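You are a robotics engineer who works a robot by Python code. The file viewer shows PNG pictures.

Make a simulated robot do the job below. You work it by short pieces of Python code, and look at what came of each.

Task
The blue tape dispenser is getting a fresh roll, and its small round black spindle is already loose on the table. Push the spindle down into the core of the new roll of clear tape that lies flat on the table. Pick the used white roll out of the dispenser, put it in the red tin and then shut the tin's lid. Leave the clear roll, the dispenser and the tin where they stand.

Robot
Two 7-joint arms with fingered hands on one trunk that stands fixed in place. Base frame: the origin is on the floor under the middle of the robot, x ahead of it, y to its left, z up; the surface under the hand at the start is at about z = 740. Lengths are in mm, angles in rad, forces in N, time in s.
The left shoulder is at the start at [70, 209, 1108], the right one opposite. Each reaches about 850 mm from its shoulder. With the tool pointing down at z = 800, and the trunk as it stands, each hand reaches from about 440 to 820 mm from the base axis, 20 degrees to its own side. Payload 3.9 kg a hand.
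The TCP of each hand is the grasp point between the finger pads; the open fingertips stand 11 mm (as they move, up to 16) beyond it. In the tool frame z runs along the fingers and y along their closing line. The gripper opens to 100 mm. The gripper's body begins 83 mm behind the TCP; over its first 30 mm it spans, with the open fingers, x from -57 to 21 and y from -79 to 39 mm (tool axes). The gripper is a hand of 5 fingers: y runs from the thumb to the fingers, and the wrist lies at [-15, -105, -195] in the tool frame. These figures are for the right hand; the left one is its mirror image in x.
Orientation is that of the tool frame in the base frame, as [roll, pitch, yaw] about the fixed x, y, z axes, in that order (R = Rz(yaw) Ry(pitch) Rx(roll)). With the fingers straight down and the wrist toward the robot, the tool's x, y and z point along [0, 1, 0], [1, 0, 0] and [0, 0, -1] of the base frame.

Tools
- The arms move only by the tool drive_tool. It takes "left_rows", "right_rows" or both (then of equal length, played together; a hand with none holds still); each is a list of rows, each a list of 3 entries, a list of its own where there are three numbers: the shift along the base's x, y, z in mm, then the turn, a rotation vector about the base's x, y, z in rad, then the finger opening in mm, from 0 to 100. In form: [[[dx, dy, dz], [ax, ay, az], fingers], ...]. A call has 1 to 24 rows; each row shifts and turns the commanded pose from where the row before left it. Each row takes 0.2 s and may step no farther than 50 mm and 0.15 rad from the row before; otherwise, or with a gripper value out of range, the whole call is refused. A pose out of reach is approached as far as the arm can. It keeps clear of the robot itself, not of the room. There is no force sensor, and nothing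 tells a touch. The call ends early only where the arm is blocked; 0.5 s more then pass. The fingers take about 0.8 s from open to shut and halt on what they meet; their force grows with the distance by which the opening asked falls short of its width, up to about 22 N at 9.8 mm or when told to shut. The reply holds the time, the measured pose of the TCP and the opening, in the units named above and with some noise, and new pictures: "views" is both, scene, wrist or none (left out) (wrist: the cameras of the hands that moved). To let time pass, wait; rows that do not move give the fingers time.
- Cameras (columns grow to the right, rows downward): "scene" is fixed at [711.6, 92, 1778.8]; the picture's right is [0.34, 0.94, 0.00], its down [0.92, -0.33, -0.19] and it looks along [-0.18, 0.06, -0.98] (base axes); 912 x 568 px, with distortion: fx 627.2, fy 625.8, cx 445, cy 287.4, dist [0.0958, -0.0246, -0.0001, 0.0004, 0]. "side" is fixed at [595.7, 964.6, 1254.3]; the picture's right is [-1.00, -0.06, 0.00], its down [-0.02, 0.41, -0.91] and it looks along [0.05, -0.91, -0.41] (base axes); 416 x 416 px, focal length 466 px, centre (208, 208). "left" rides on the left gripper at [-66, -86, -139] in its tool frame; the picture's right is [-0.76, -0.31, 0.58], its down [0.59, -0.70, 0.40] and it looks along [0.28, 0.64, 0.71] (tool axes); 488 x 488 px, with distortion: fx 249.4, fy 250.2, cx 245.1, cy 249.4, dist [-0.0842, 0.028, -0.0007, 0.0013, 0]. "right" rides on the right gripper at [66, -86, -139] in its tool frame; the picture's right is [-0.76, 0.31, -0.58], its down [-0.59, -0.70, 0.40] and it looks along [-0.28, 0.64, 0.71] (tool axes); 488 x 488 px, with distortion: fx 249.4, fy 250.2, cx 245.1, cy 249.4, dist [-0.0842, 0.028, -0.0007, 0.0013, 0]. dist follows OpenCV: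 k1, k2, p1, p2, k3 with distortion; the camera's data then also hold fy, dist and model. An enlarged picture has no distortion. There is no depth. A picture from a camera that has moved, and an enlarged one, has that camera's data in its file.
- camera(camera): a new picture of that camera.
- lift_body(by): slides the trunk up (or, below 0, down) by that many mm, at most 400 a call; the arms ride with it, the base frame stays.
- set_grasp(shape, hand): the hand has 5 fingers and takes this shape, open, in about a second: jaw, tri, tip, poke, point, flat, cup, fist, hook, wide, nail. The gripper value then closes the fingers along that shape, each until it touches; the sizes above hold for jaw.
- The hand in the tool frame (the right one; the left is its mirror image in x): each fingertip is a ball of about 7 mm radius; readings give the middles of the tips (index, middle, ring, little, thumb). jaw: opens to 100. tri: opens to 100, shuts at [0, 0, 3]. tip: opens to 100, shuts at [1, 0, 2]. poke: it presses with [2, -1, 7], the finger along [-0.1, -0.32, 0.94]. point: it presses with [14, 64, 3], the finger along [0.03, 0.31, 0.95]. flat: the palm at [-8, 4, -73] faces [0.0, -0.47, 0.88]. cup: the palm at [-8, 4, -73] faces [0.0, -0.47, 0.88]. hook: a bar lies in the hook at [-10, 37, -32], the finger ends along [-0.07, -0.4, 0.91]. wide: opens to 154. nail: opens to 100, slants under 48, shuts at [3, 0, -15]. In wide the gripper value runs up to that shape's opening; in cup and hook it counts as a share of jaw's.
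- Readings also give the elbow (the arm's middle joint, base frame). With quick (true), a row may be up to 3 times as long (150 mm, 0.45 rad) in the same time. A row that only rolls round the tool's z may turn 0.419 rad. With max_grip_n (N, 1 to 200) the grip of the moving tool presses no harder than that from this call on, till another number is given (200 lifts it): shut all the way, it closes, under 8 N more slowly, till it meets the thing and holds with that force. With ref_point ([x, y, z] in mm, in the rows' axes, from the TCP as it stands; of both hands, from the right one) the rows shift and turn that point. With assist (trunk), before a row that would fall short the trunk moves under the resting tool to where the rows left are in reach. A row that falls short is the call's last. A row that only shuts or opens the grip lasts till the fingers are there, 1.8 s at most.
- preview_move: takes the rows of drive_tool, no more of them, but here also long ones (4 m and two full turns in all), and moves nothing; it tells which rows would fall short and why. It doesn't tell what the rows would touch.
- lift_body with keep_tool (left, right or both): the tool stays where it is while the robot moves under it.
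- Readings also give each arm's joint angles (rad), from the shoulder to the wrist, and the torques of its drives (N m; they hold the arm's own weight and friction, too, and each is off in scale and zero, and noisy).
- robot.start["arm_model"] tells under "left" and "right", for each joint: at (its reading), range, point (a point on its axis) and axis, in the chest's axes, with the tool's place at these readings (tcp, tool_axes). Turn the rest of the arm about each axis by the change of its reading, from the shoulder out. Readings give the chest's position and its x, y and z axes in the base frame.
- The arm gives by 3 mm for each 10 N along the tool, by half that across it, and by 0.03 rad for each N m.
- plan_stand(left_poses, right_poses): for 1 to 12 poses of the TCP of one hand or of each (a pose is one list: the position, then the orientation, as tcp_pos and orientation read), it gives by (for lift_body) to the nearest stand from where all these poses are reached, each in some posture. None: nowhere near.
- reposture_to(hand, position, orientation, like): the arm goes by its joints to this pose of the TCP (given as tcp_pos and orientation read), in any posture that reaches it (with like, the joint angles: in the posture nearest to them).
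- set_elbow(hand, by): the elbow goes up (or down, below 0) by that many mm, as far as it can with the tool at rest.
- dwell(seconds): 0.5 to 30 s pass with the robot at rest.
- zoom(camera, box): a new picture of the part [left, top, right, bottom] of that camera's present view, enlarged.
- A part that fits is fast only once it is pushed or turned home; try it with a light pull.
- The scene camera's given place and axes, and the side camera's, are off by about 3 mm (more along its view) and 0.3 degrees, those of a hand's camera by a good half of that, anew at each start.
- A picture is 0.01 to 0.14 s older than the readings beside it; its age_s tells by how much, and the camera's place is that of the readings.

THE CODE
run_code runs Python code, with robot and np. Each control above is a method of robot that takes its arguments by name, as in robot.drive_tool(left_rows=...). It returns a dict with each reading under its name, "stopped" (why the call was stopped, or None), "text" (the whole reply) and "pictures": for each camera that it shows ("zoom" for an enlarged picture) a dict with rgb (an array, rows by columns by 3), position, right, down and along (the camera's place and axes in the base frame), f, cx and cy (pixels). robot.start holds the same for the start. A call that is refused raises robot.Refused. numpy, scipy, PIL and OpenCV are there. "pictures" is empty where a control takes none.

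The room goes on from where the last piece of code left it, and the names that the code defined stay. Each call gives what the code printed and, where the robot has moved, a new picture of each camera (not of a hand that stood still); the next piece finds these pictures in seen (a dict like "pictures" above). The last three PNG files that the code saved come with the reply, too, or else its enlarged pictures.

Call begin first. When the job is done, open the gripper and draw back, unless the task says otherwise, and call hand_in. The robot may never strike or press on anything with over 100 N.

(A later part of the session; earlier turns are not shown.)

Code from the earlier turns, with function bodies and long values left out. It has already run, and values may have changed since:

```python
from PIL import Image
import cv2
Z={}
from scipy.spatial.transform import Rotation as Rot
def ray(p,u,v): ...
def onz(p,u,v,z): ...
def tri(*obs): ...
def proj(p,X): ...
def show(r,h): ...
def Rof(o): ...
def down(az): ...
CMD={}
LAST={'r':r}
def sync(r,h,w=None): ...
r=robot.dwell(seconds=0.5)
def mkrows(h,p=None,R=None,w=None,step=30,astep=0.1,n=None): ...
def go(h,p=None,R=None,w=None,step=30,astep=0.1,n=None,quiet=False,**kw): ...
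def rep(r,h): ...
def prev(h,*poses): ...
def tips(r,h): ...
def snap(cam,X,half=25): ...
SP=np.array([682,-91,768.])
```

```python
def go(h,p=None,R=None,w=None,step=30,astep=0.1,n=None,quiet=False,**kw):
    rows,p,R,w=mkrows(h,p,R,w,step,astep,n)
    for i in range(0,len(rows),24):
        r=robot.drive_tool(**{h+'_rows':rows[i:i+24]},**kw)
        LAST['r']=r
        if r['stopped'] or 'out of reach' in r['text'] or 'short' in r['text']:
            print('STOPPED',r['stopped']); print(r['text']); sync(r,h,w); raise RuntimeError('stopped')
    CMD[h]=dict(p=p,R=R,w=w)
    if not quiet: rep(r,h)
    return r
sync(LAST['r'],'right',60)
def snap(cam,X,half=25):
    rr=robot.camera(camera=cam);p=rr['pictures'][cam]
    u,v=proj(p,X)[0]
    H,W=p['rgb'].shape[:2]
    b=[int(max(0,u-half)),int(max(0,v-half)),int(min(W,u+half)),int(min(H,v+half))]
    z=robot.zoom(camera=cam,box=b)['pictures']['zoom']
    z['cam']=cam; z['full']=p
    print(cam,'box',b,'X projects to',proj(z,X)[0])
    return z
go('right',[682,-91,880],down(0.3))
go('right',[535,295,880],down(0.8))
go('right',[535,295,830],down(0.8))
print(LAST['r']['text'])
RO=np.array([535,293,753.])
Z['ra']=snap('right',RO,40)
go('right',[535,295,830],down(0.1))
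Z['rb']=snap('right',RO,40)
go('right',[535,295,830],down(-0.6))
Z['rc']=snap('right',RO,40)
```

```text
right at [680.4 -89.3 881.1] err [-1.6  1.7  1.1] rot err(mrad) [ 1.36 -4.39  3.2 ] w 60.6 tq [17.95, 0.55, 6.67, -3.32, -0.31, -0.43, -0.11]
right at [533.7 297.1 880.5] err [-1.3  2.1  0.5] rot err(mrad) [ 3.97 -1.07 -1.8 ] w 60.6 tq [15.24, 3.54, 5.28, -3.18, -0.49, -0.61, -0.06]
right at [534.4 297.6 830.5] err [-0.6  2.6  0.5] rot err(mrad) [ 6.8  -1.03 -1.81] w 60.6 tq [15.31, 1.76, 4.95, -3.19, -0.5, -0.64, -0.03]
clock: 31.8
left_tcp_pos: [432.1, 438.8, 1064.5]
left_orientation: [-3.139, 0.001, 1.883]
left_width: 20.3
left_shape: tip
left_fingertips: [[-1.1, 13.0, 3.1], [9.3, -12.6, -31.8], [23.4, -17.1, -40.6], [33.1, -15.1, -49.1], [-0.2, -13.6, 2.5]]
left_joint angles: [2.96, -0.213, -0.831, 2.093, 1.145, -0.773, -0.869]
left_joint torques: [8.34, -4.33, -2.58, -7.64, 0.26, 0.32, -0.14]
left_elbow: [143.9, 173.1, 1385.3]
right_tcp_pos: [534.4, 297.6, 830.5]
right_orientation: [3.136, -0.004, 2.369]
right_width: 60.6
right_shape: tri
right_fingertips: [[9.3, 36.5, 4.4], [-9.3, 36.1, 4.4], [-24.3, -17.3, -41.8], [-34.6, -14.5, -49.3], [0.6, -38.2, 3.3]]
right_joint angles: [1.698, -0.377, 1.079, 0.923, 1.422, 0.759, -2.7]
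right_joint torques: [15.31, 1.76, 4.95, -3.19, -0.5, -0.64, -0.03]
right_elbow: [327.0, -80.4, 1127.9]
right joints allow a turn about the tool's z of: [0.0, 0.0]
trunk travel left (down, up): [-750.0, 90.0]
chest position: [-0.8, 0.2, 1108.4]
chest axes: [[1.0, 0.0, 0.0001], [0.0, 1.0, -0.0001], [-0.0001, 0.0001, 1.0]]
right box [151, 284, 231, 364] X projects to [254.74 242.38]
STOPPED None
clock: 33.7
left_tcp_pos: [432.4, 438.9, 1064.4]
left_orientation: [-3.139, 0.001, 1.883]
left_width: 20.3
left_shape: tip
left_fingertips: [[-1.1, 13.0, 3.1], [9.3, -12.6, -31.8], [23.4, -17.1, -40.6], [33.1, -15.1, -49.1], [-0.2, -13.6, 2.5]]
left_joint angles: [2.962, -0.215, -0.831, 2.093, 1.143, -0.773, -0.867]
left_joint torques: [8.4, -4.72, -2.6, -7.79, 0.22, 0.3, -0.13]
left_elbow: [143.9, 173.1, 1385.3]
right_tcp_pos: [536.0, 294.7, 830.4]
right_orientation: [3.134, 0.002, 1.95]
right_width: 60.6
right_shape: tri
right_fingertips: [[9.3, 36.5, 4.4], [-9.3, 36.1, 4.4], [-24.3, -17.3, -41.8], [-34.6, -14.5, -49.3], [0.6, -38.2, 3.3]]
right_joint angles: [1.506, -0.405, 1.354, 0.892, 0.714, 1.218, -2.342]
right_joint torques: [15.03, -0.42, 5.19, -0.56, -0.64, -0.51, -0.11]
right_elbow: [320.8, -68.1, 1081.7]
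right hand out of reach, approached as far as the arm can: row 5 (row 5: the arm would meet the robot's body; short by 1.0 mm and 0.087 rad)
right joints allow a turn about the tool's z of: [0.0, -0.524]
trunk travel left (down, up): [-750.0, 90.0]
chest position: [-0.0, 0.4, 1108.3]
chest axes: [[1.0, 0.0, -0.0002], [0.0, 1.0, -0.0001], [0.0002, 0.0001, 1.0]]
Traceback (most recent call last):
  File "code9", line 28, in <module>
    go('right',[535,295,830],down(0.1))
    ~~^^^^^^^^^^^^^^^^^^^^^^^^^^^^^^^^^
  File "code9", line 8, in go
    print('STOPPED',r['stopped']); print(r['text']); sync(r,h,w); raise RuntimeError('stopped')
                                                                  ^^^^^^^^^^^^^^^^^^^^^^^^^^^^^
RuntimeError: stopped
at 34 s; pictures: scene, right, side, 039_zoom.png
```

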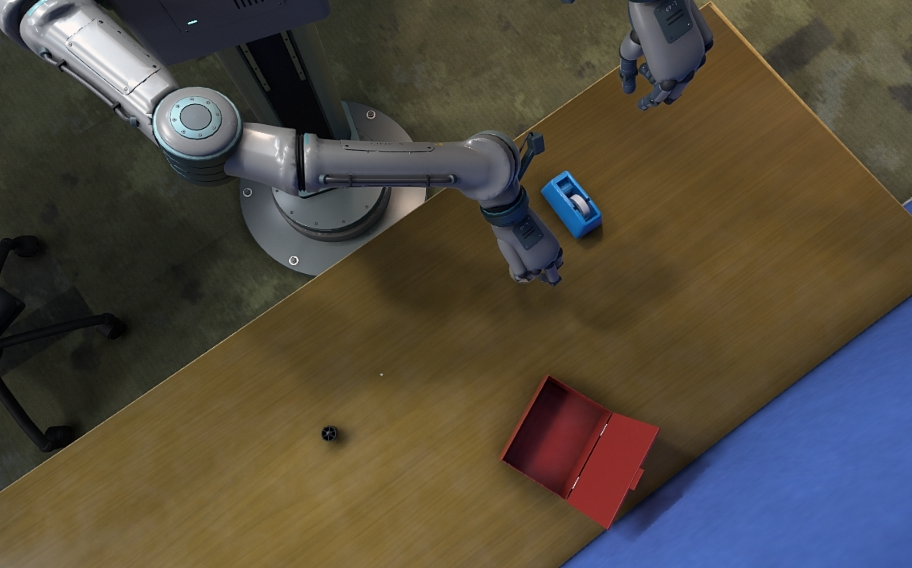

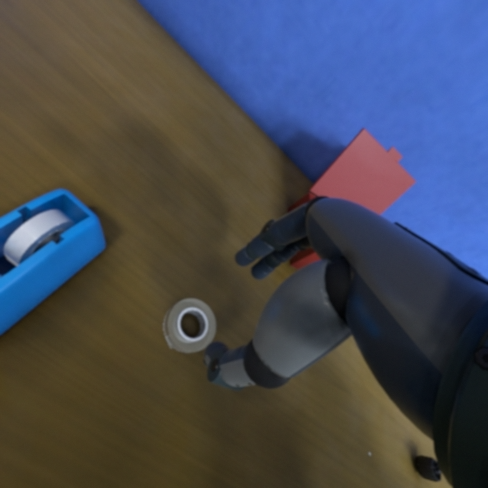

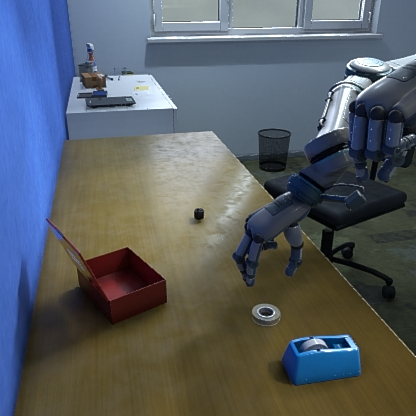

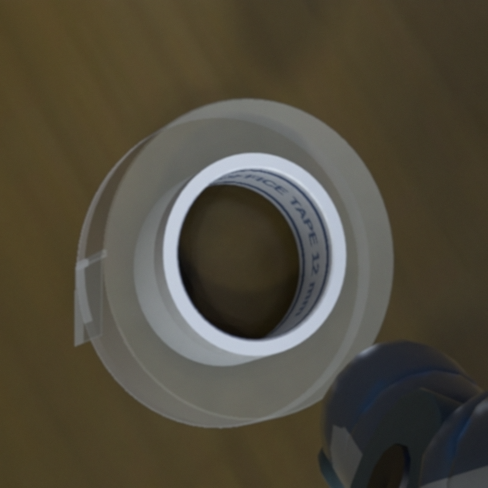

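```python
Z['rb']=snap('right',RO,40)
DI=np.array([480,415,780.])
Z['rd']=snap('right',DI,70)
go('right',[535,295,830],down(0.8))
prev('right',([535,295,830],down(1.2)))
go('right',[535,295,830],down(1.1))
Z['rc']=snap('right',RO,40)
```

```text
right box [154, 282, 234, 362] X projects to [249.41 244.38]
right box [0, 154, 124, 294] X projects to [219.83 245.64]
right at [535.8 294.8 830.4] err [ 0.8 -0.2  0.4] rot err(mrad) [-1.17  2.52  4.2 ] w 60.6 tq [15.16, -1.41, 6.34, 0.59, -0.33, -0.63, -0.09]
right hand would fall short: row 1 (row 1: joint 7 at its end (1 is at the shoulder); short by 0.0 mm and 0.262 rad; another posture of the arm reaches the last pose; with assist the robot looks for a place from which the rows are in reach)
right fingertips at the last pose, as now bent (base frame): [[539.0, 334.0, 826.0], [555.0, 327.0, 826.0], [550.0, 272.0, 871.0], [560.0, 270.0, 879.0], [520.0, 261.0, 827.0]]
STOPPED None
clock: 38.7
left_tcp_pos: [432.1, 438.8, 1064.7]
left_orientation: [-3.139, 0.001, 1.883]
left_width: 20.3
left_shape: tip
left_fingertips: [[-1.1, 13.0, 3.1], [9.3, -12.6, -31.8], [23.4, -17.1, -40.6], [33.1, -15.1, -49.1], [-0.2, -13.6, 2.5]]
left_joint angles: [2.96, -0.213, -0.831, 2.093, 1.145, -0.771, -0.871]
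left_joint torques: [8.21, -4.11, -2.68, -7.39, 0.24, 0.34, -0.15]
left_elbow: [140.9, 169.5, 1388.3]
right_tcp_pos: [535.0, 294.8, 830.0]
right_orientation: [-3.139, 0.003, 2.53]
right_width: 60.6
right_shape: tri
right_fingertips: [[9.3, 36.5, 4.4], [-9.3, 36.1, 4.4], [-24.3, -17.3, -41.8], [-34.6, -14.5, -49.3], [0.6, -38.2, 3.3]]
right_joint angles: [1.67, -0.354, 1.098, 0.892, 1.585, 0.724, -3.004]
right_joint torques: [15.51, 1.36, 5.19, -3.05, -0.35, -0.66, -0.05]
right_elbow: [329.5, -80.8, 1123.0]
right hand out of reach, approached as far as the arm can: row 3 (row 3: joint 7 at its end (1 is at the shoulder); short by 1.0 mm and 0.07 rad)
right joints allow a turn about the tool's z of: [0.0, 0.0]
trunk travel left (down, up): [-750.0, 90.0]
chest position: [-0.2, 1.1, 1108.5]
chest axes: [[1.0, -0.0001, 0.0002], [0.0001, 1.0, 0.0], [-0.0002, 0.0, 1.0]]
Traceback (most recent call last):
  File "code10", line 7, in <module>
    go('right',[535,295,830],down(1.1))
    ~~^^^^^^^^^^^^^^^^^^^^^^^^^^^^^^^^^
  File "code9", line 8, in go
    print('STOPPED',r['stopped']); print(r['text']); sync(r,h,w); raise RuntimeError('stopped')
                                                                  ^^^^^^^^^^^^^^^^^^^^^^^^^^^^^
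RuntimeError: stopped
at 39 s; pictures: scene, right, side, 043_zoom.png, 045_zoom.png
```

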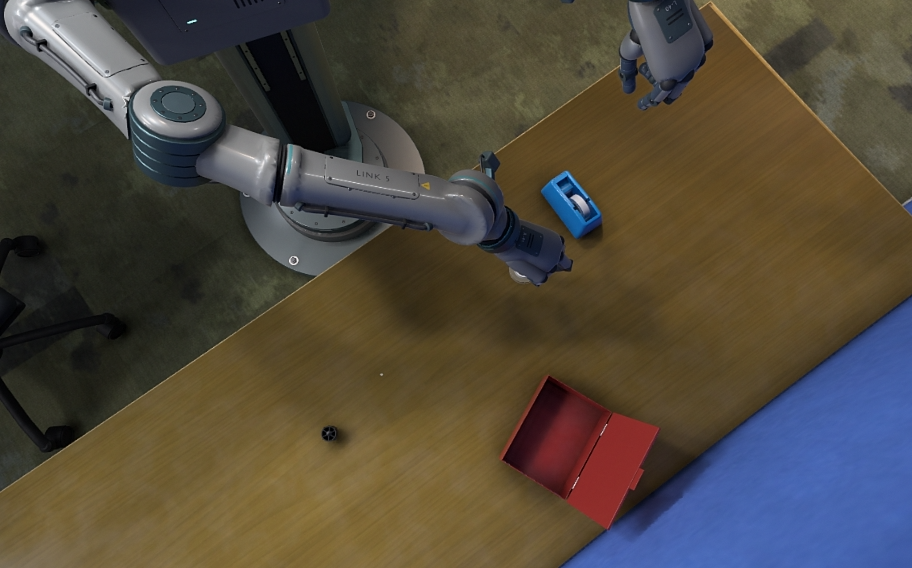

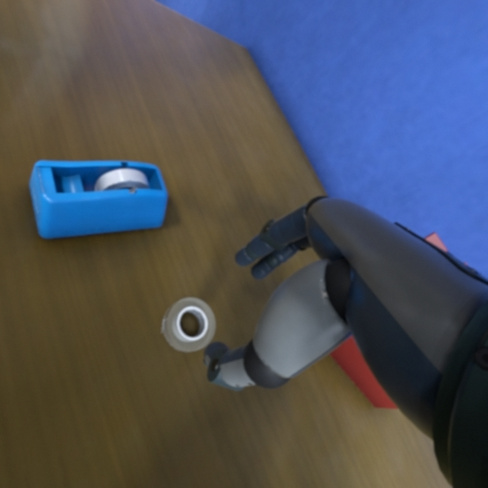

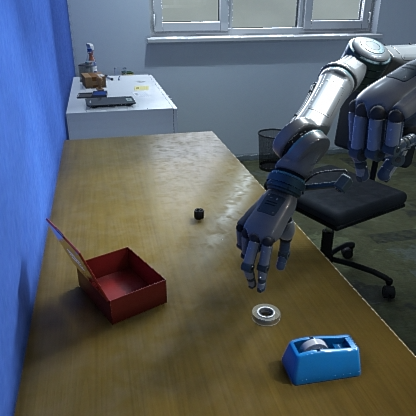

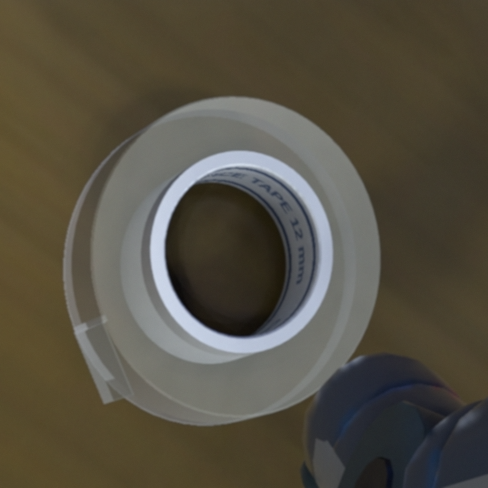

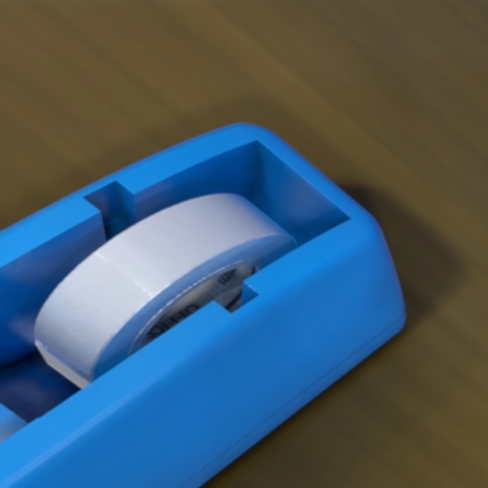

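```python
Z['rc']=snap('right',RO,40)
Z['rd2']=snap('right',[460,411,775],80)
go('right',[560,230,900],down(0.7))
Z['re']=snap('right',RO,40)
```

```text
right box [153, 281, 233, 361] X projects to [252.78 242.71]
right box [30, 104, 190, 264] X projects to [256.1  250.73]
right at [558.7 231.1 902.7] err [-1.3  1.1  2.7] rot err(mrad) [ 7.95 -3.23  0.19] w 60.6 tq [15.89, 3.83, 5.73, -4.31, -0.33, -0.46, -0.09]
right box [89, 247, 169, 327] X projects to [250.41 242.94]
at 42 s; pictures: scene, right, side, 051_zoom.png, 053_zoom.png, 056_zoom.png
```

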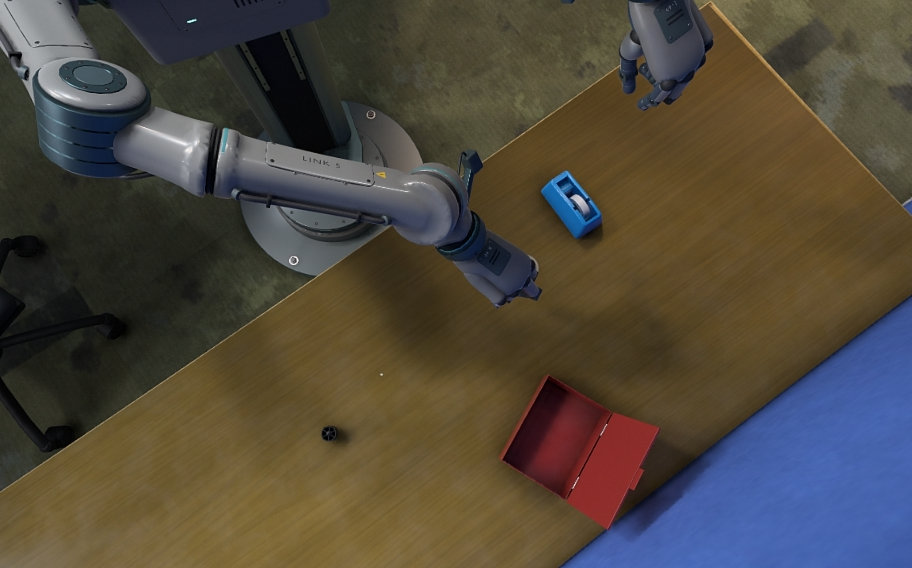

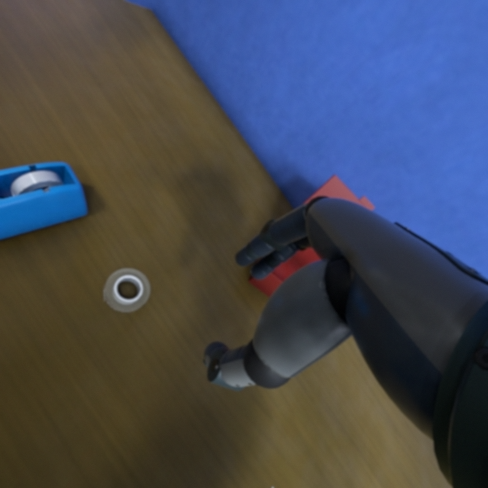

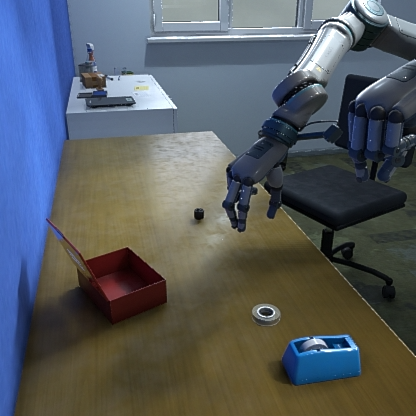

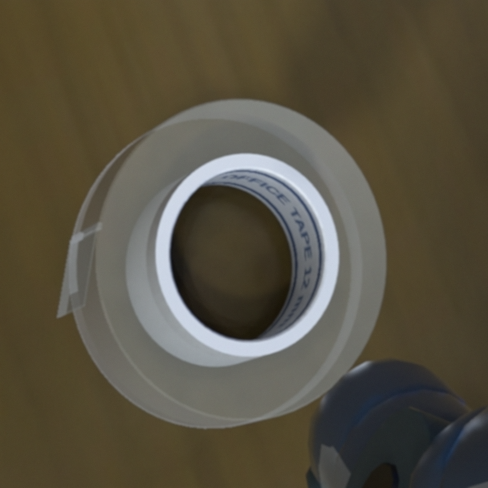

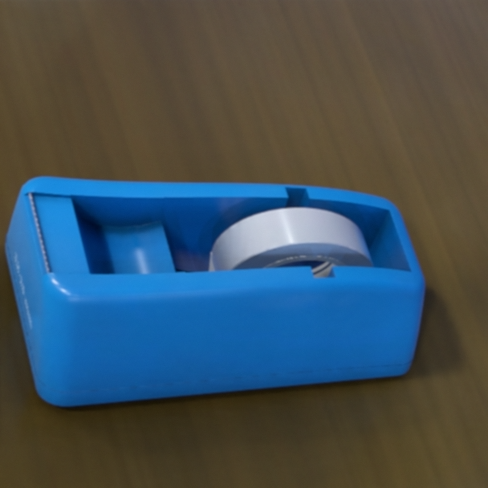

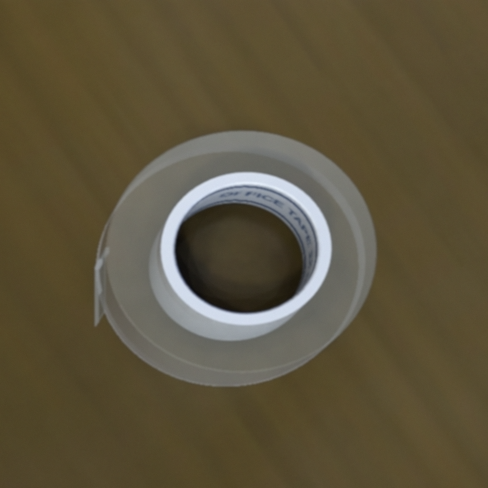

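```python
from scipy.optimize import least_squares
camof=dict(sp='scene',roll='scene',disp='scene',tin='scene',s_sp='side',s_roll='side',s_disp='side',s_tin='side',l_disp='left',a='right',b='right',c='right')
for k,v in camof.items(): Z[k]['cam']=v
OBS={
'roll':[('ra',254.5,254),('rb',242,251.5),('rc',246.5,255),('re',246.5,248.5),('roll',457,287),('s_roll',217.5,183)],
'spf':[('a',255,270),('b',255,246),('c',267,263),('sp',442,273),('s_sp',198,156)],
'A':[('disp',547,383),('s_disp',89,156),('l_disp',160,83),('rd',351,219),('rd2',411,271)],
'B':[('disp',614,339),('s_disp',113,201),('l_disp',92,119),('rd',256,140),('rd2',389,208)],
'C':[('disp',378,162),('s_disp',304,136),('l_disp',328,342),('rd2',90,274)],
'D':[('disp',441,120),('s_disp',331,177),('l_disp',250,375),('rd2',71,196)],
't1':[('tin',359,51),('s_tin',363,235)],'t2':[('tin',208,321),('s_tin',258,145)],'t3':[('tin',558,168),('s_tin',208,294)],
'l1':[('tin',708,215),('s_tin',125,163)],'l2':[('tin',545,537),('s_tin',33,66)]}
CAL={c:np.zeros(6) for c in ('scene','side','left','right')}
def cal(p,x=None,cam=None):
    cam=cam or p['cam']; x=CAL[cam] if x is None else x
    M=np.stack([p['right'],p['down'],p['along']],1)
    U,_,Vt=np.linalg.svd(M);M=U@Vt
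    M2=M@Rot.from_rotvec(x[3:]/1000).as_matrix()
    q=dict(p);q['position']=np.array(p['position'])+M@x[:3];q['right'],q['down'],q['along']=M2.T
    return q
def BA():
    global PT
    names=list(OBS);cams=list(CAL)
    X0=np.array([tri(*[(cal(Z[k]),u,v) for k,u,v in OBS[n]])[0] for n in names])
    def res(x,det=False):
        C={c:x[6*i:6*i+6] for i,c in enumerate(cams)};P=x[24:].reshape(-1,3);out=[]
        for i,c in enumerate(cams):
            s=np.array([3,3,4.5,5,5,5.])*(1 if c in('scene','side') else 0.6)
            out+=list(C[c]/s)
        for n,X in zip(names,P):
            dd=[]
            for k,u,v in OBS[n]:
                q=cal(Z[k],C[Z[k]['cam']]);d=np.linalg.norm(X-q['position'])
                e=(proj(q,X)[0]-[u,v])*d/q['f'];dd.append((k,np.round(e,1).tolist()))
                out+=list(e/0.4)
            if det: print(n,X,dd)
        return np.array(out)
    s=least_squares(res,np.r_[np.concatenate([CAL[c] for c in cams]),X0.ravel()])
    res(s.x,True)
    for i,c in enumerate(cams): CAL[c]=s.x[6*i:6*i+6].copy();print(c,CAL[c])
    PT=dict(zip(names,s.x[24:].reshape(-1,3)))
    cov=np.linalg.inv(s.jac.T@s.jac);print('sd',np.sqrt(np.diag(cov))[24:30])
BA()
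```

```text
roll [536.57 293.27 751.89] [('ra', [-0.6, -0.2]), ('rb', [0.2, -0.0]), ('rc', [0.5, -0.0]), ('re', [0.1, 0.2]), ('roll', [-0.1, -0.1]), ('s_roll', [0.1, 0.1])]
spf [684.24 -93.72 766.68] [('a', [0.7, -0.7]), ('b', [0.2, 0.2]), ('c', [-0.8, 0.3]), ('sp', [-0.0, 0.2]), ('s_sp', [0.1, 0.1])]
A [504.31 409.45 785.58] [('disp', [0.1, 0.1]), ('s_disp', [-0.1, -0.1]), ('l_disp', [0.1, 0.1]), ('rd', [-0.2, 0.0]), ('rd2', [0.1, -0.0])]
B [498.34 432.54 785.77] [('disp', [0.0, -0.1]), ('s_disp', [0.0, -0.0]), ('l_disp', [-0.1, 0.1]), ('rd', [0.1, -0.0]), ('rd2', [0.1, 0.2])]
C [424.21 389.5  781.72] [('disp', [-0.0, -0.2]), ('s_disp', [-0.4, 0.0]), ('l_disp', [-0.0, -0.0]), ('rd2', [-0.2, -0.0])]
D [418.74 411.46 782.18] [('disp', [0.0, 0.0]), ('s_disp', [0.2, -0.0]), ('l_disp', [-0.1, -0.1]), ('rd2', [0.0, 0.1])]
t1 [716.3  259.58 789.64] [('tin', [0.1, 0.2]), ('s_tin', [0.3, -0.0])]
t2 [810.44 145.38 789.42] [('tin', [0.1, 0.1]), ('s_tin', [0.1, 0.0])]
t3 [800.63 329.33 789.76] [('tin', [0.1, 0.2]), ('s_tin', [0.2, 0.0])]
l1 [830.95 356.67 895.52] [('tin', [0.0, 0.0]), ('s_tin', [0.1, 0.0])]
l2 [927.79 240.46 896.33] [('tin', [-0.3, -0.4]), ('s_tin', [-0.5, -0.1])]
scene [-1.7   0.69 -1.64  0.26 -0.63 -1.46]
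side [-2.2  -0.27  0.59 -0.34 -1.81 -0.59]
left [-0.53  0.88  1.61 -0.68 -0.75  0.92]
right [ 0.58 -1.43  1.96  0.75  0.99 -2.66]
sd [0.44 0.4  1.71 0.54 0.46 2.04]
at 42 s; pictures: none, as the robot has not moved
```

```python
def meas(h,r=None):
    r=r or LAST['r']; return np.array(r[h+'_tcp_pos'],float),Rof(r[h+'_orientation'])
def settle(h,p,R,it=2,tol=0.4):
    for i in range(it):
        m,Rm=meas(h); e=np.array(p)-m; er=(R*Rm.inv())
        if np.linalg.norm(e)<tol and er.magnitude()<0.004: break
        go(h,CMD[h]['p']+e,er*CMD[h]['R'],quiet=True)
    m,Rm=meas(h);print(h,'settled',m,'off',m-p,'rot',(Rm*R.inv()).as_rotvec()*1000,'cmd',CMD[h]['p'])
for k in ('ra','re'):
    q=cal(Z[k])
print('core ID',np.linalg.norm(onz(cal(Z['roll']),384,287,752)-onz(cal(Z['roll']),530,287,752)),'spindle D',np.linalg.norm(onz(cal(Z['sp']),371,273,766.7)-onz(cal(Z['sp']),513,273,766.7)))
SP=PT['spf'].copy();RO=PT['roll'].copy()
Rg=down(0.3)
G=np.array([SP[0],SP[1],765.])-Rg.apply([0,1.1,0])
go('right',[G[0],G[1],900],Rg,50)
go('right',[G[0],G[1],795],Rg,50,step=20)
settle('right',[G[0],G[1],795],Rg)
go('right',CMD['right']['p']+[0,0,-30],step=8)
settle('right',G,Rg)
print(tips(LAST['r'],'right'))
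Z['g1']=snap('right',SP,50)
Z['g2']=snap('side',SP,25)
```

```text
core ID 25.763740515625834 spindle D 23.277062664082447
right at [681.9 -95.1 900.1] err [-1.29 -1.06  0.1 ] rot err(mrad) [2.74 1.28 3.2 ] w 49.2 tq [17.54, 0.04, 6.12, -3.52, -0.46, -0.62, -0.07]
right at [685.  -93.7 794.3] err [ 1.81  0.34 -0.7 ] rot err(mrad) [2.74 1.28 1.2 ] w 49.2 tq [18.55, 0.34, 5.5, -3.18, -0.41, -0.6, -0.04]
right settled [683.5 -94.  796. ] off [0.31 0.04 1.  ] rot [2.74 1.28 1.2 ] cmd [683.48 -94.03 794.8 ]
right at [684.  -93.2 765.6] err [0.52 0.83 0.8 ] rot err(mrad) [-1.57  5.18  0.58] w 49.2 tq [18.25, -0.13, 5.06, -3.22, -0.42, -0.55, -0.05]
right settled [683.1 -94.7 766.2] off [-0.09 -0.66  1.2 ] rot [ 2.3 -4.1 -3.8] cmd [682.27 -95.02 764.8 ]
[[ 711.46  -76.21  762.46]
 [ 715.07  -94.24  762.83]
 [ 673.48 -123.09  807.9 ]
 [ 677.34 -131.74  815.39]
 [ 651.56 -104.01  763.25]]
right box [191, 247, 291, 347] X projects to [247.18 241.97]
side box [172, 185, 222, 235] X projects to [211.   208.74]
at 53 s; pictures: scene, right, side, 066_zoom.png, 068_zoom.png
```

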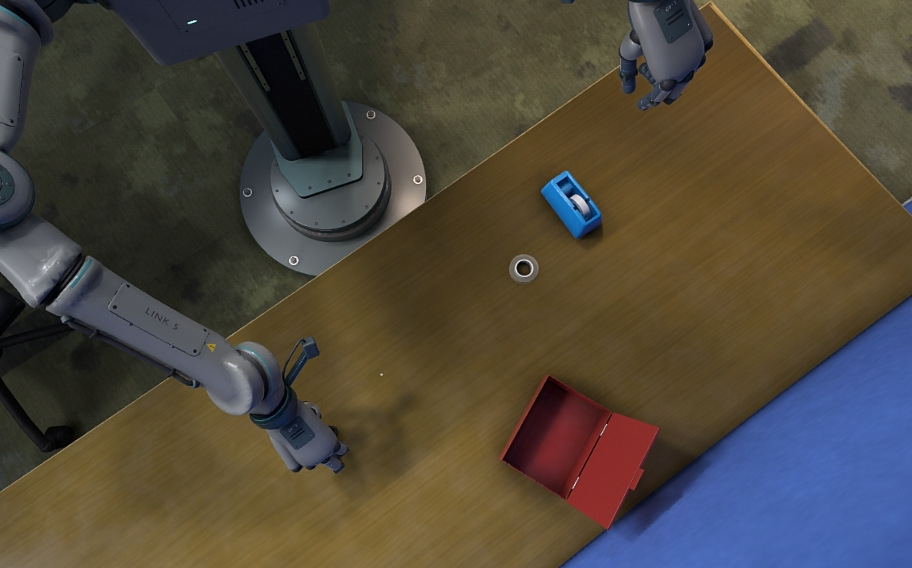

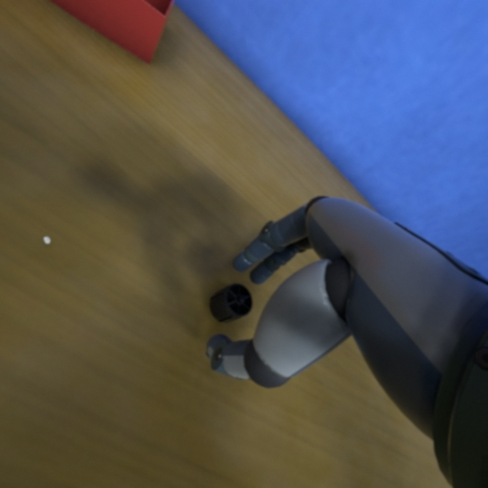

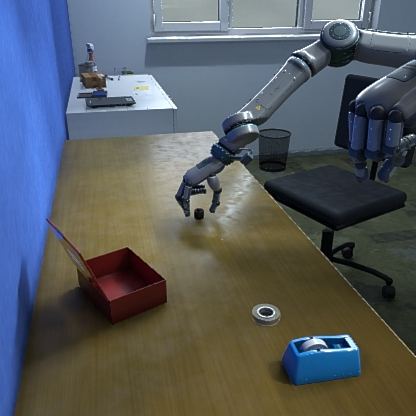

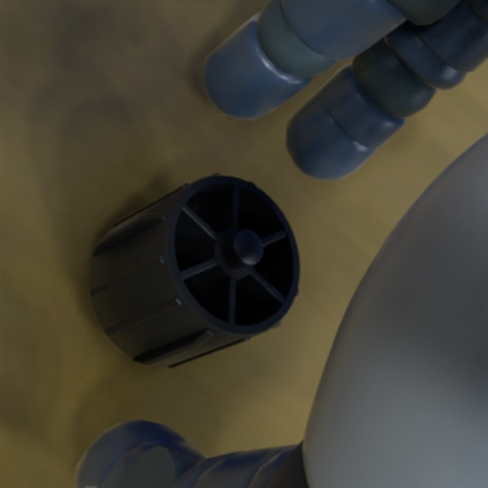

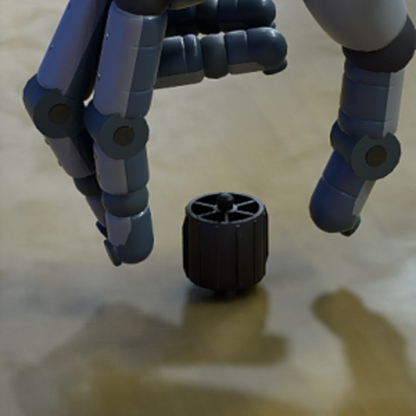

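```python
print(onz(cal(Z['g1']),236,254,766.7), tri((cal(Z['g1']),236,254),(cal(Z['g2']),226,207)))
T=tips(LAST['r'],'right')
print(proj(cal(Z['g1']),T)[[0,1,4]],proj(cal(Z['g2']),T)[[0,1,4]])
go('right',CMD['right']['p']+[0.5,0.5,-2],w=32)
r=go('right',w=0,max_grip_n=6)
r=robot.drive_tool(right_rows=[[[0,0,0],[0,0,0],0]]*3);LAST['r']=r;rep(r,'right');print(r['right_fingertips']);print(tips(r,'right'))
Z['g3']=snap('right',SP,50)
Z['g4']=snap('side',SP,25)
```

```text
[683.68 -93.   766.7 ] (array([683.73, -92.99, 767.19]), array([0.33, 0.33]))
[[246.04  72.07]
 [328.62 143.71]
 [142.26 487.42]] [[129.88 243.28]
 [123.91 216.53]
 [335.3  207.06]]
right at [682.5 -94.2 763.2] err [-0.27  0.32  0.4 ] rot err(mrad) [3.76 1.4  0.01] w 37.2 tq [18.43, 0.07, 5.2, -3.27, -0.36, -0.45, -0.06]
right at [682.4 -94.1 763.5] err [-0.37  0.42  0.7 ] rot err(mrad) [3.76 1.4  0.01] w 17.7 tq [17.86, 0.51, 5.24, -3.37, -0.37, -0.49, -0.04]
right at [682.4 -94.1 763.3] err [-0.37  0.42  0.5 ] rot err(mrad) [3.76 1.4  0.01] w 19.2 tq [18.41, 0.52, 5.32, -3.26, -0.33, -0.45, -0.1]
[[7.9, 14.3, 4.1], [-8.7, 15.0, 3.8], [-23.2, -20.6, -51.0], [-31.0, -18.4, -61.0], [0.9, -18.1, 3.1]]
[[ 693.79  -82.36  759.27]
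 [ 699.3   -98.03  759.56]
 [ 669.26 -122.42  814.18]
 [ 673.6  -129.26  824.18]
 [ 664.84  -98.52  760.12]]
right box [194, 247, 294, 347] X projects to [247.96 241.3 ]
side box [172, 185, 222, 235] X projects to [211.   208.74]
at 58 s; pictures: scene, right, side, 074_zoom.png, 076_zoom.png
```

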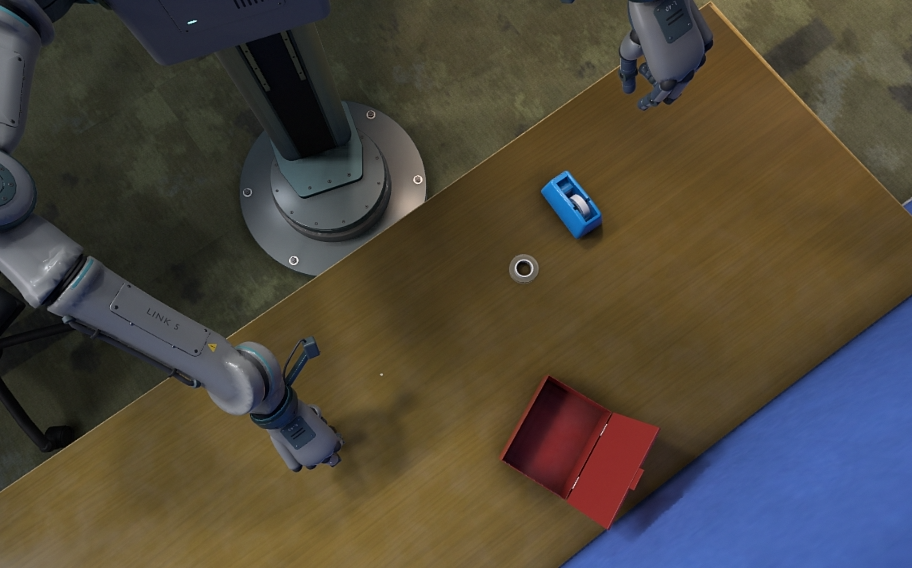

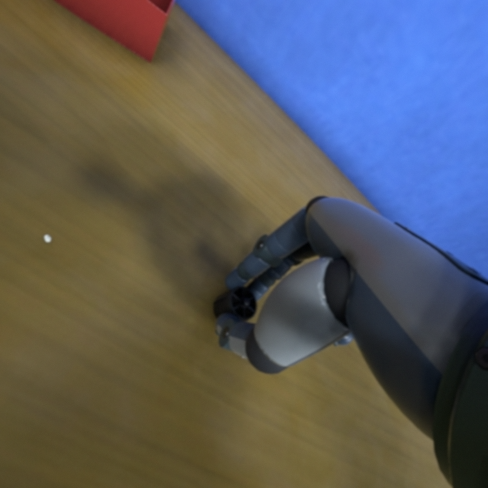

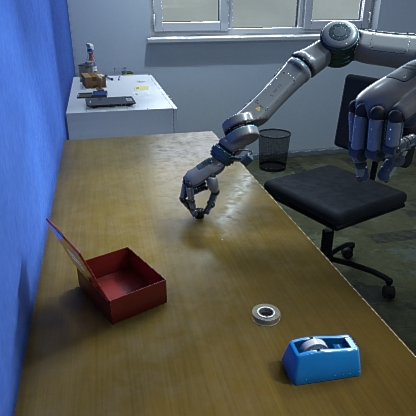

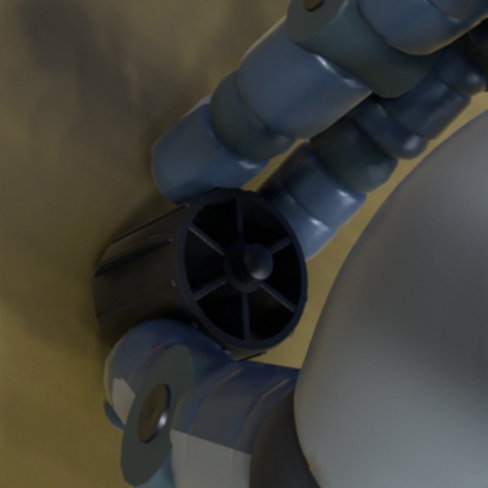

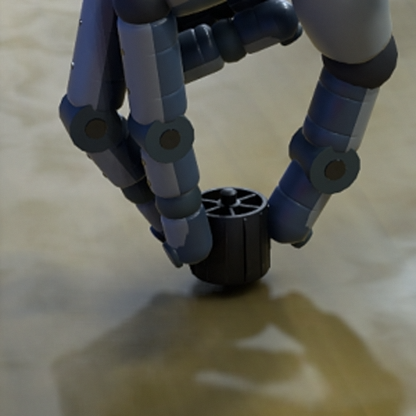

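```python
r=go('right',w=0,max_grip_n=12,n=2);print(r['right_fingertips'])
go('right',CMD['right']['p']+[0,0,24],step=8)
go('right',CMD['right']['p']+[0,0,70],step=20)
Rp=down(0.75)
go('right',[RO[0],RO[1],855],Rp,step=25)
go('right',[RO[0],RO[1],800],Rp,step=15)
settle('right',[RO[0],RO[1],800],Rp)
print(LAST['r']['text'])
m,Rm=meas('right')
Z['h1']=snap('right',m+[0,0,-15],50)
Z['h2']=snap('side',m+[0,0,-25],30)
```

```text
right at [682.5 -94.1 763.3] err [-0.27  0.42  0.5 ] rot err(mrad) [3.76 1.4  0.01] w 15.4 tq [18.41, 0.42, 5.3, -3.25, -0.34, -0.45, -0.06]
[[9.5, 12.0, 3.1], [-8.7, 15.0, 3.8], [-22.9, -19.4, -54.8], [-31.0, -17.0, -62.7], [-0.9, -17.9, 3.0]]
right at [680.7 -93.6 786.8] err [-2.07  0.92 -0.  ] rot err(mrad) [3.76 1.4  0.01] w 14.7 tq [17.87, -0.07, 5.7, -3.69, -0.25, -0.43, -0.13]
right at [682.3 -92.4 856.7] err [-0.47  2.12 -0.1 ] rot err(mrad) [3.76 1.4  0.01] w 14.7 tq [18.17, -0.26, 6.04, -3.78, -0.26, -0.41, -0.14]
right at [532.7 292.7 857.7] err [-3.87 -0.57  2.7 ] rot err(mrad) [4.01 1.56 1.2 ] w 12.9 tq [15.02, 4.08, 4.69, -3.76, -0.51, -0.59, -0.04]
right at [533.7 293.1 801.2] err [-2.87 -0.17  1.2 ] rot err(mrad) [4.69 0.83 1.2 ] w 13.0 tq [15.72, 2.52, 4.54, -3.15, -0.48, -0.57, -0.03]
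right settled [536.2 293.4 799.1] off [-0.37  0.13 -0.9 ] rot [-3.26 -3.84 -0.79] cmd [536.91 293.5  799.2 ]
clock: 69.0
left_tcp_pos: [432.2, 438.7, 1064.4]
left_orientation: [-3.139, 0.001, 1.883]
left_width: 20.3
left_shape: tip
left_fingertips: [[-1.1, 13.0, 3.1], [9.3, -12.6, -31.8], [23.4, -17.1, -40.6], [33.1, -15.1, -49.1], [-0.2, -13.6, 2.5]]
left_joint angles: [2.96, -0.211, -0.831, 2.094, 1.145, -0.768, -0.873]
left_joint torques: [8.57, -4.59, -2.54, -7.67, 0.25, 0.32, -0.1]
left_elbow: [142.1, 171.6, 1387.1]
right_tcp_pos: [536.2, 293.4, 799.1]
right_orientation: [3.141, 0.005, 2.32]
right_width: 13.0
right_shape: tri
right_fingertips: [[9.5, 12.0, 3.1], [-9.2, 13.9, 3.9], [-22.9, -19.4, -54.8], [-31.0, -17.0, -62.7], [0.7, -17.8, 3.5]]
right_joint angles: [1.644, -0.412, 1.011, 0.881, 1.384, 0.728, -2.606]
right_joint torques: [15.82, 1.15, 4.71, -3.02, -0.48, -0.48, -0.03]
right_elbow: [324.6, -71.1, 1110.2]
right joints allow a turn about the tool's z of: [0.175, -0.175]
trunk travel left (down, up): [-750.0, 90.0]
chest position: [-0.2, 1.1, 1109.7]
chest axes: [[1.0, 0.0, 0.0], [0.0, 1.0, 0.0], [0.0, 0.0, 1.0]]
right box [177, 254, 277, 354] X projects to [250.18 243.58]
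side box [234, 271, 294, 331] X projects to [214.54 211.45]
at 69 s; pictures: scene, right, side, 086_zoom.png, 088_zoom.png
```

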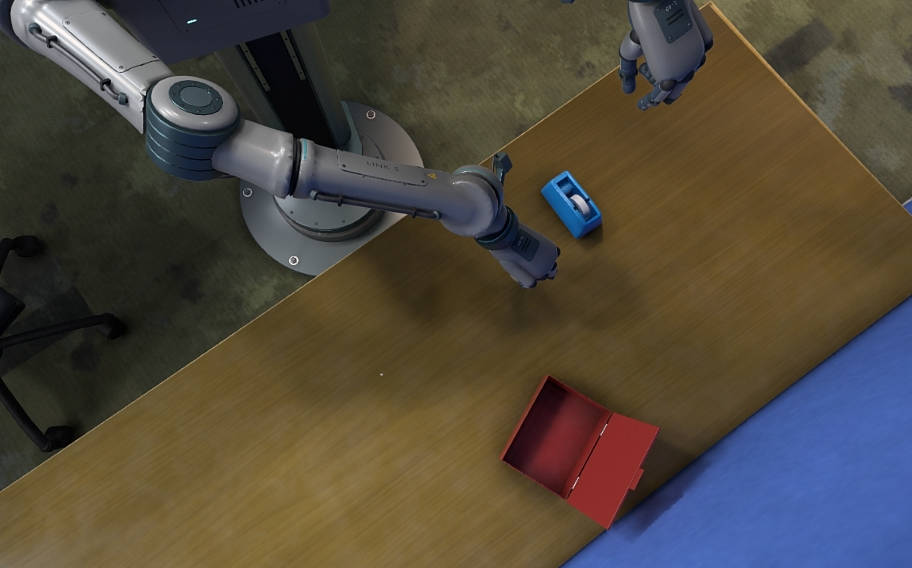

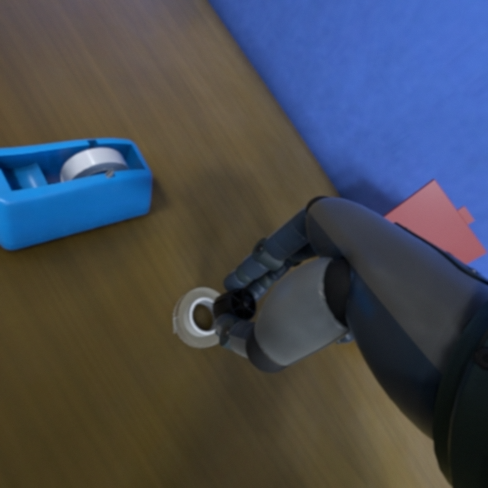

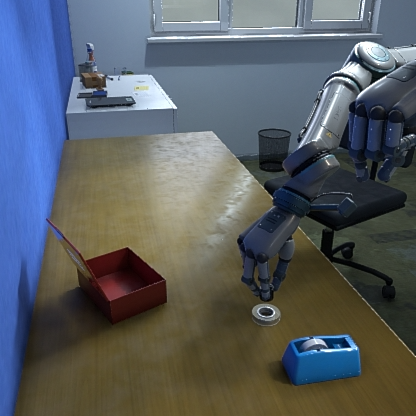

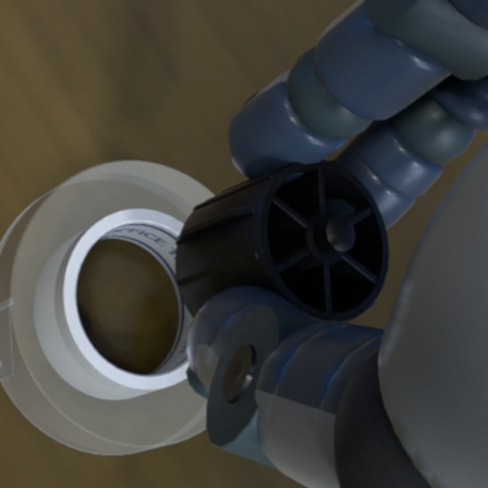

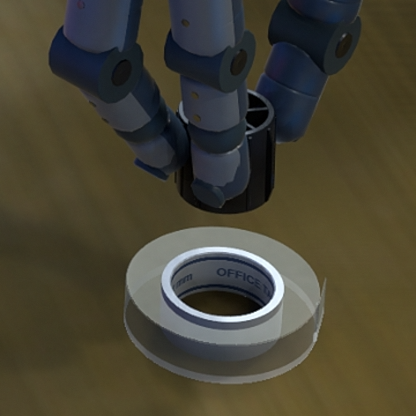

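```python
def circ(c,ax,r,n=72):
    ax=np.array(ax,float);ax/=np.linalg.norm(ax);a=np.cross(ax,[1,0.1,0]);a/=np.linalg.norm(a);b=np.cross(ax,a)
    t=np.linspace(0,2*np.pi,n);return np.array(c)+r*(np.outer(np.cos(t),a)+np.outer(np.sin(t),b))
def ov(k,curves,s=2,gamma=0.6,crop=None):
    p=cal(Z[k]);im=((Z[k]['rgb']/255.)**gamma*255).astype(np.uint8);im=cv2.resize(im,None,fx=s,fy=s,interpolation=cv2.INTER_CUBIC)
    for C,col in curves:
        uv=(proj(p,C)+0.0)*s
        if len(uv)==1: cv2.circle(im,tuple(np.round(uv[0]).astype(int)),3,col,1)
        else: cv2.polylines(im,[np.round(uv*16).astype(np.int32)],False,col,1,cv2.LINE_AA,4)
    return im
def save(name,*ims):
    H=max(i.shape[0] for i in ims);Image.fromarray(np.hstack([np.pad(i,((0,H-i.shape[0]),(0,0),(0,0))) for i in ims])).save(name)
def spm(top,ax=(0,0,1),L=21):
    ax=np.array(ax,float);ax/=np.linalg.norm(ax);top=np.array(top,float)
    return [(circ(top,ax,11.7),(255,0,0)),(circ(top-ax*L,ax,11.9),(255,255,0)),(np.array([top+ax*4,top-ax*27]),(0,255,255))]
def rom(c): return [(circ(c,[0,0,1],12.85),(0,255,0))]
save('o1.png',ov('g1',spm([683.7,-93,767])),ov('s_sp',spm([684.2,-93.7,766.8])))
print(tri((cal(Z['h1']),324,241),(cal(Z['h2']),226,113)))
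top=tri((cal(Z['h1']),324,241),(cal(Z['h2']),226,113))[0]
save('o2.png',ov('h1',spm(top)+rom(RO)),ov('h2',spm(top)+rom(RO)))
```

```text
(array([538.13, 291.  , 801.65]), array([0.21, 0.21]))
at 69 s; pictures: o1.png, o2.png
```

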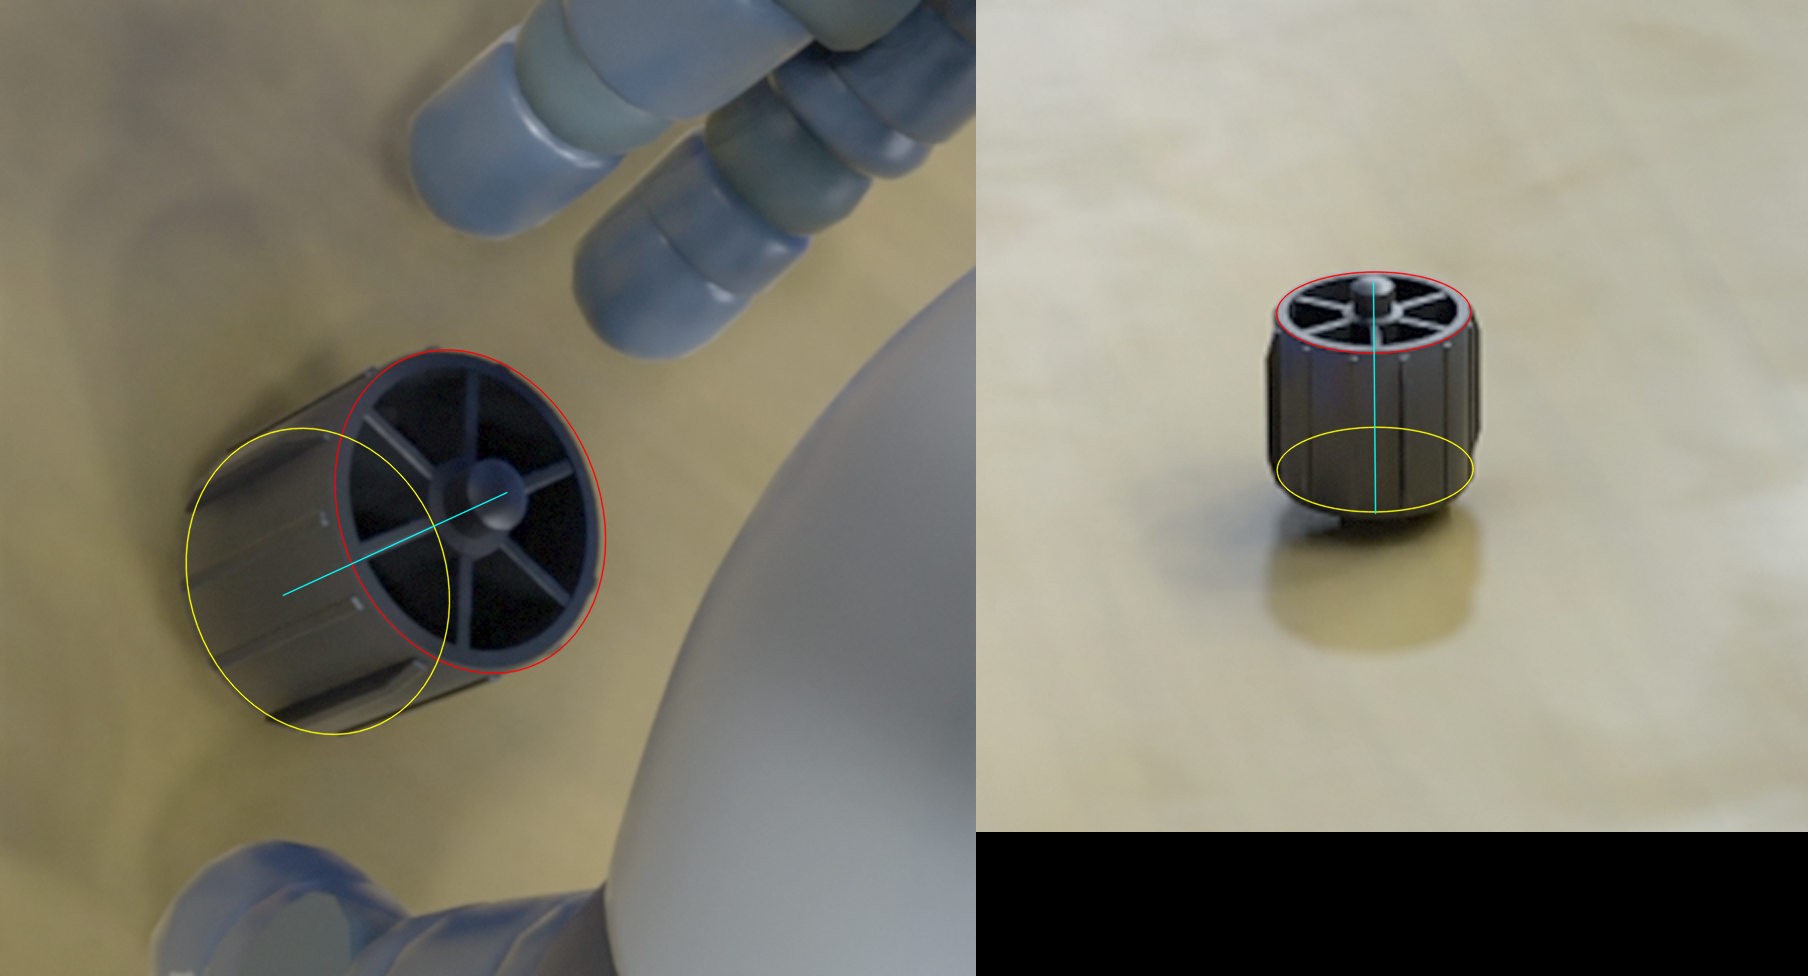

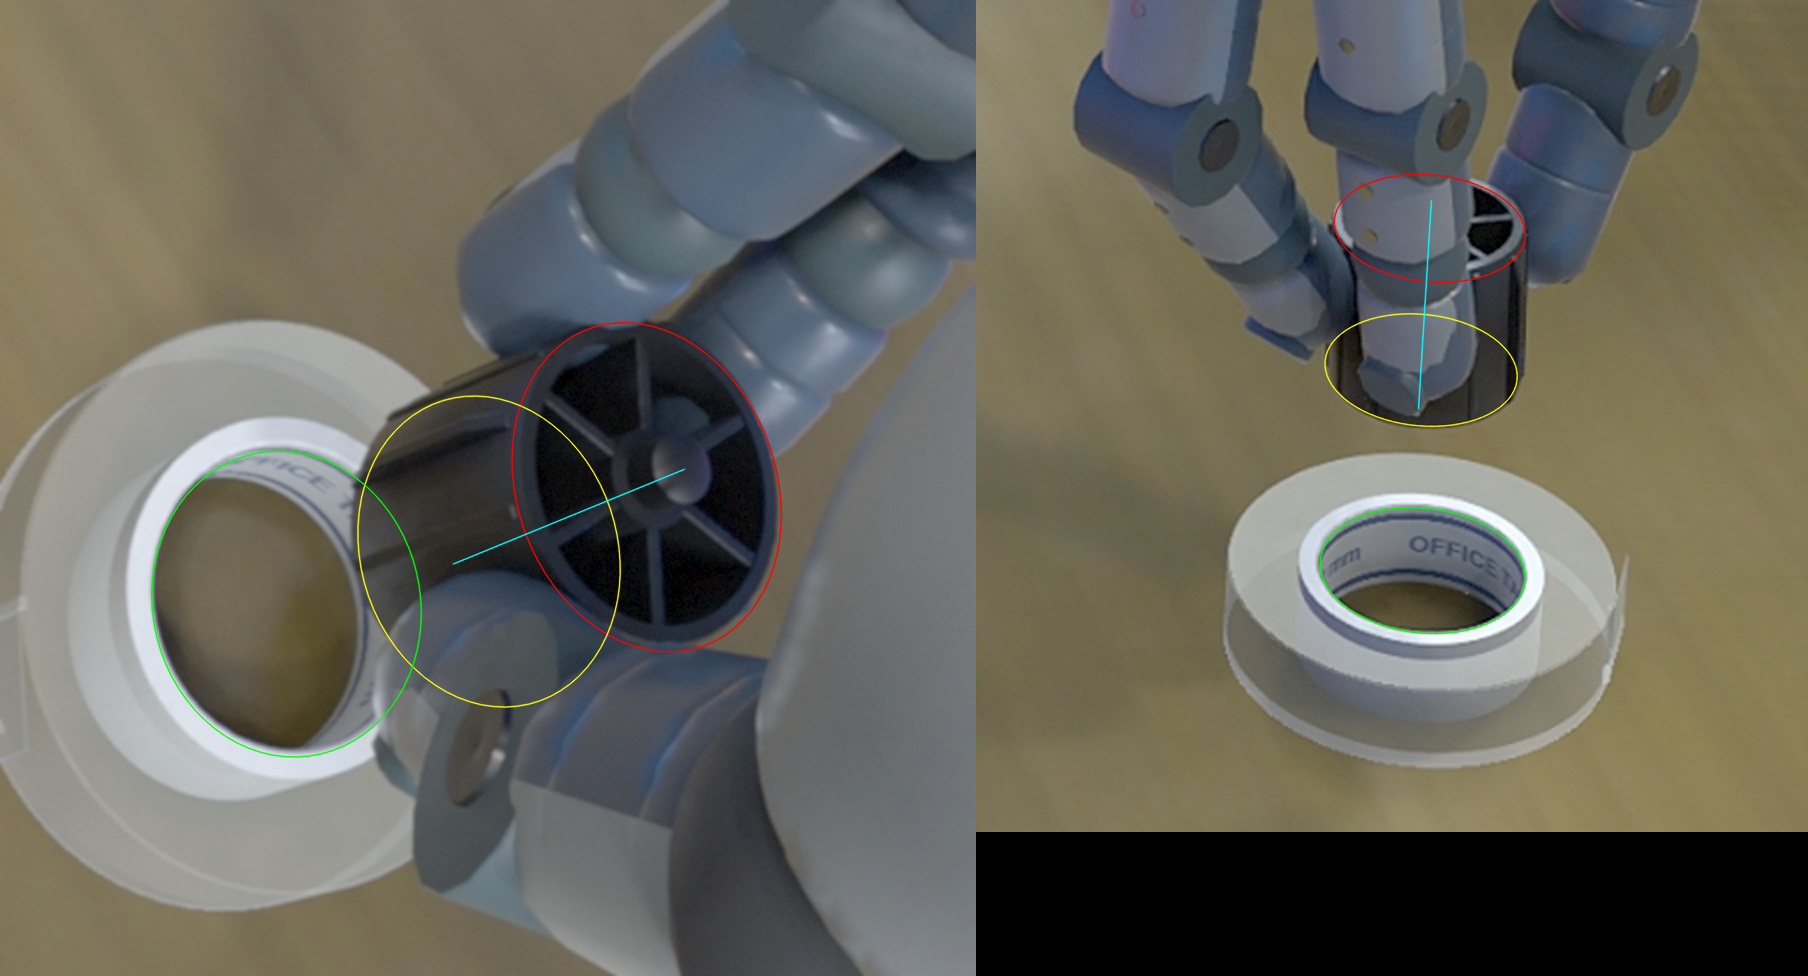

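```python
m1,Rm1=meas('right')
top_t=Rm1.inv().apply(top-m1);print(top_t)
go('right',CMD['right']['p']+[-1.2,1.7,-18],step=6)
m,Rm=meas('right');tp=m+Rm.apply(top_t);print('top',tp)
Z['h3']=snap('right',m+[0,0,-15],50)
Z['h4']=snap('side',m+[0,0,-15],25)
save('o2.png',ov('h3',spm(tp,L=22)+rom(RO)),ov('h4',spm(tp,L=22)+rom(RO)))
```

```text
[-3.09 -0.22 -2.54]
right at [536.1 294.8 781.8] err [ 0.39 -0.4   0.6 ] rot err(mrad) [-0.99  4.    1.61] w 13.0 tq [15.81, 1.15, 4.66, -2.27, -0.48, -0.58, -0.03]
top [538.04 292.4  784.35]
right box [177, 254, 277, 354] X projects to [246.36 242.47]
side box [239, 280, 289, 330] X projects to [214.97 211.9 ]
at 73 s; pictures: scene, right, side, o2.png
```

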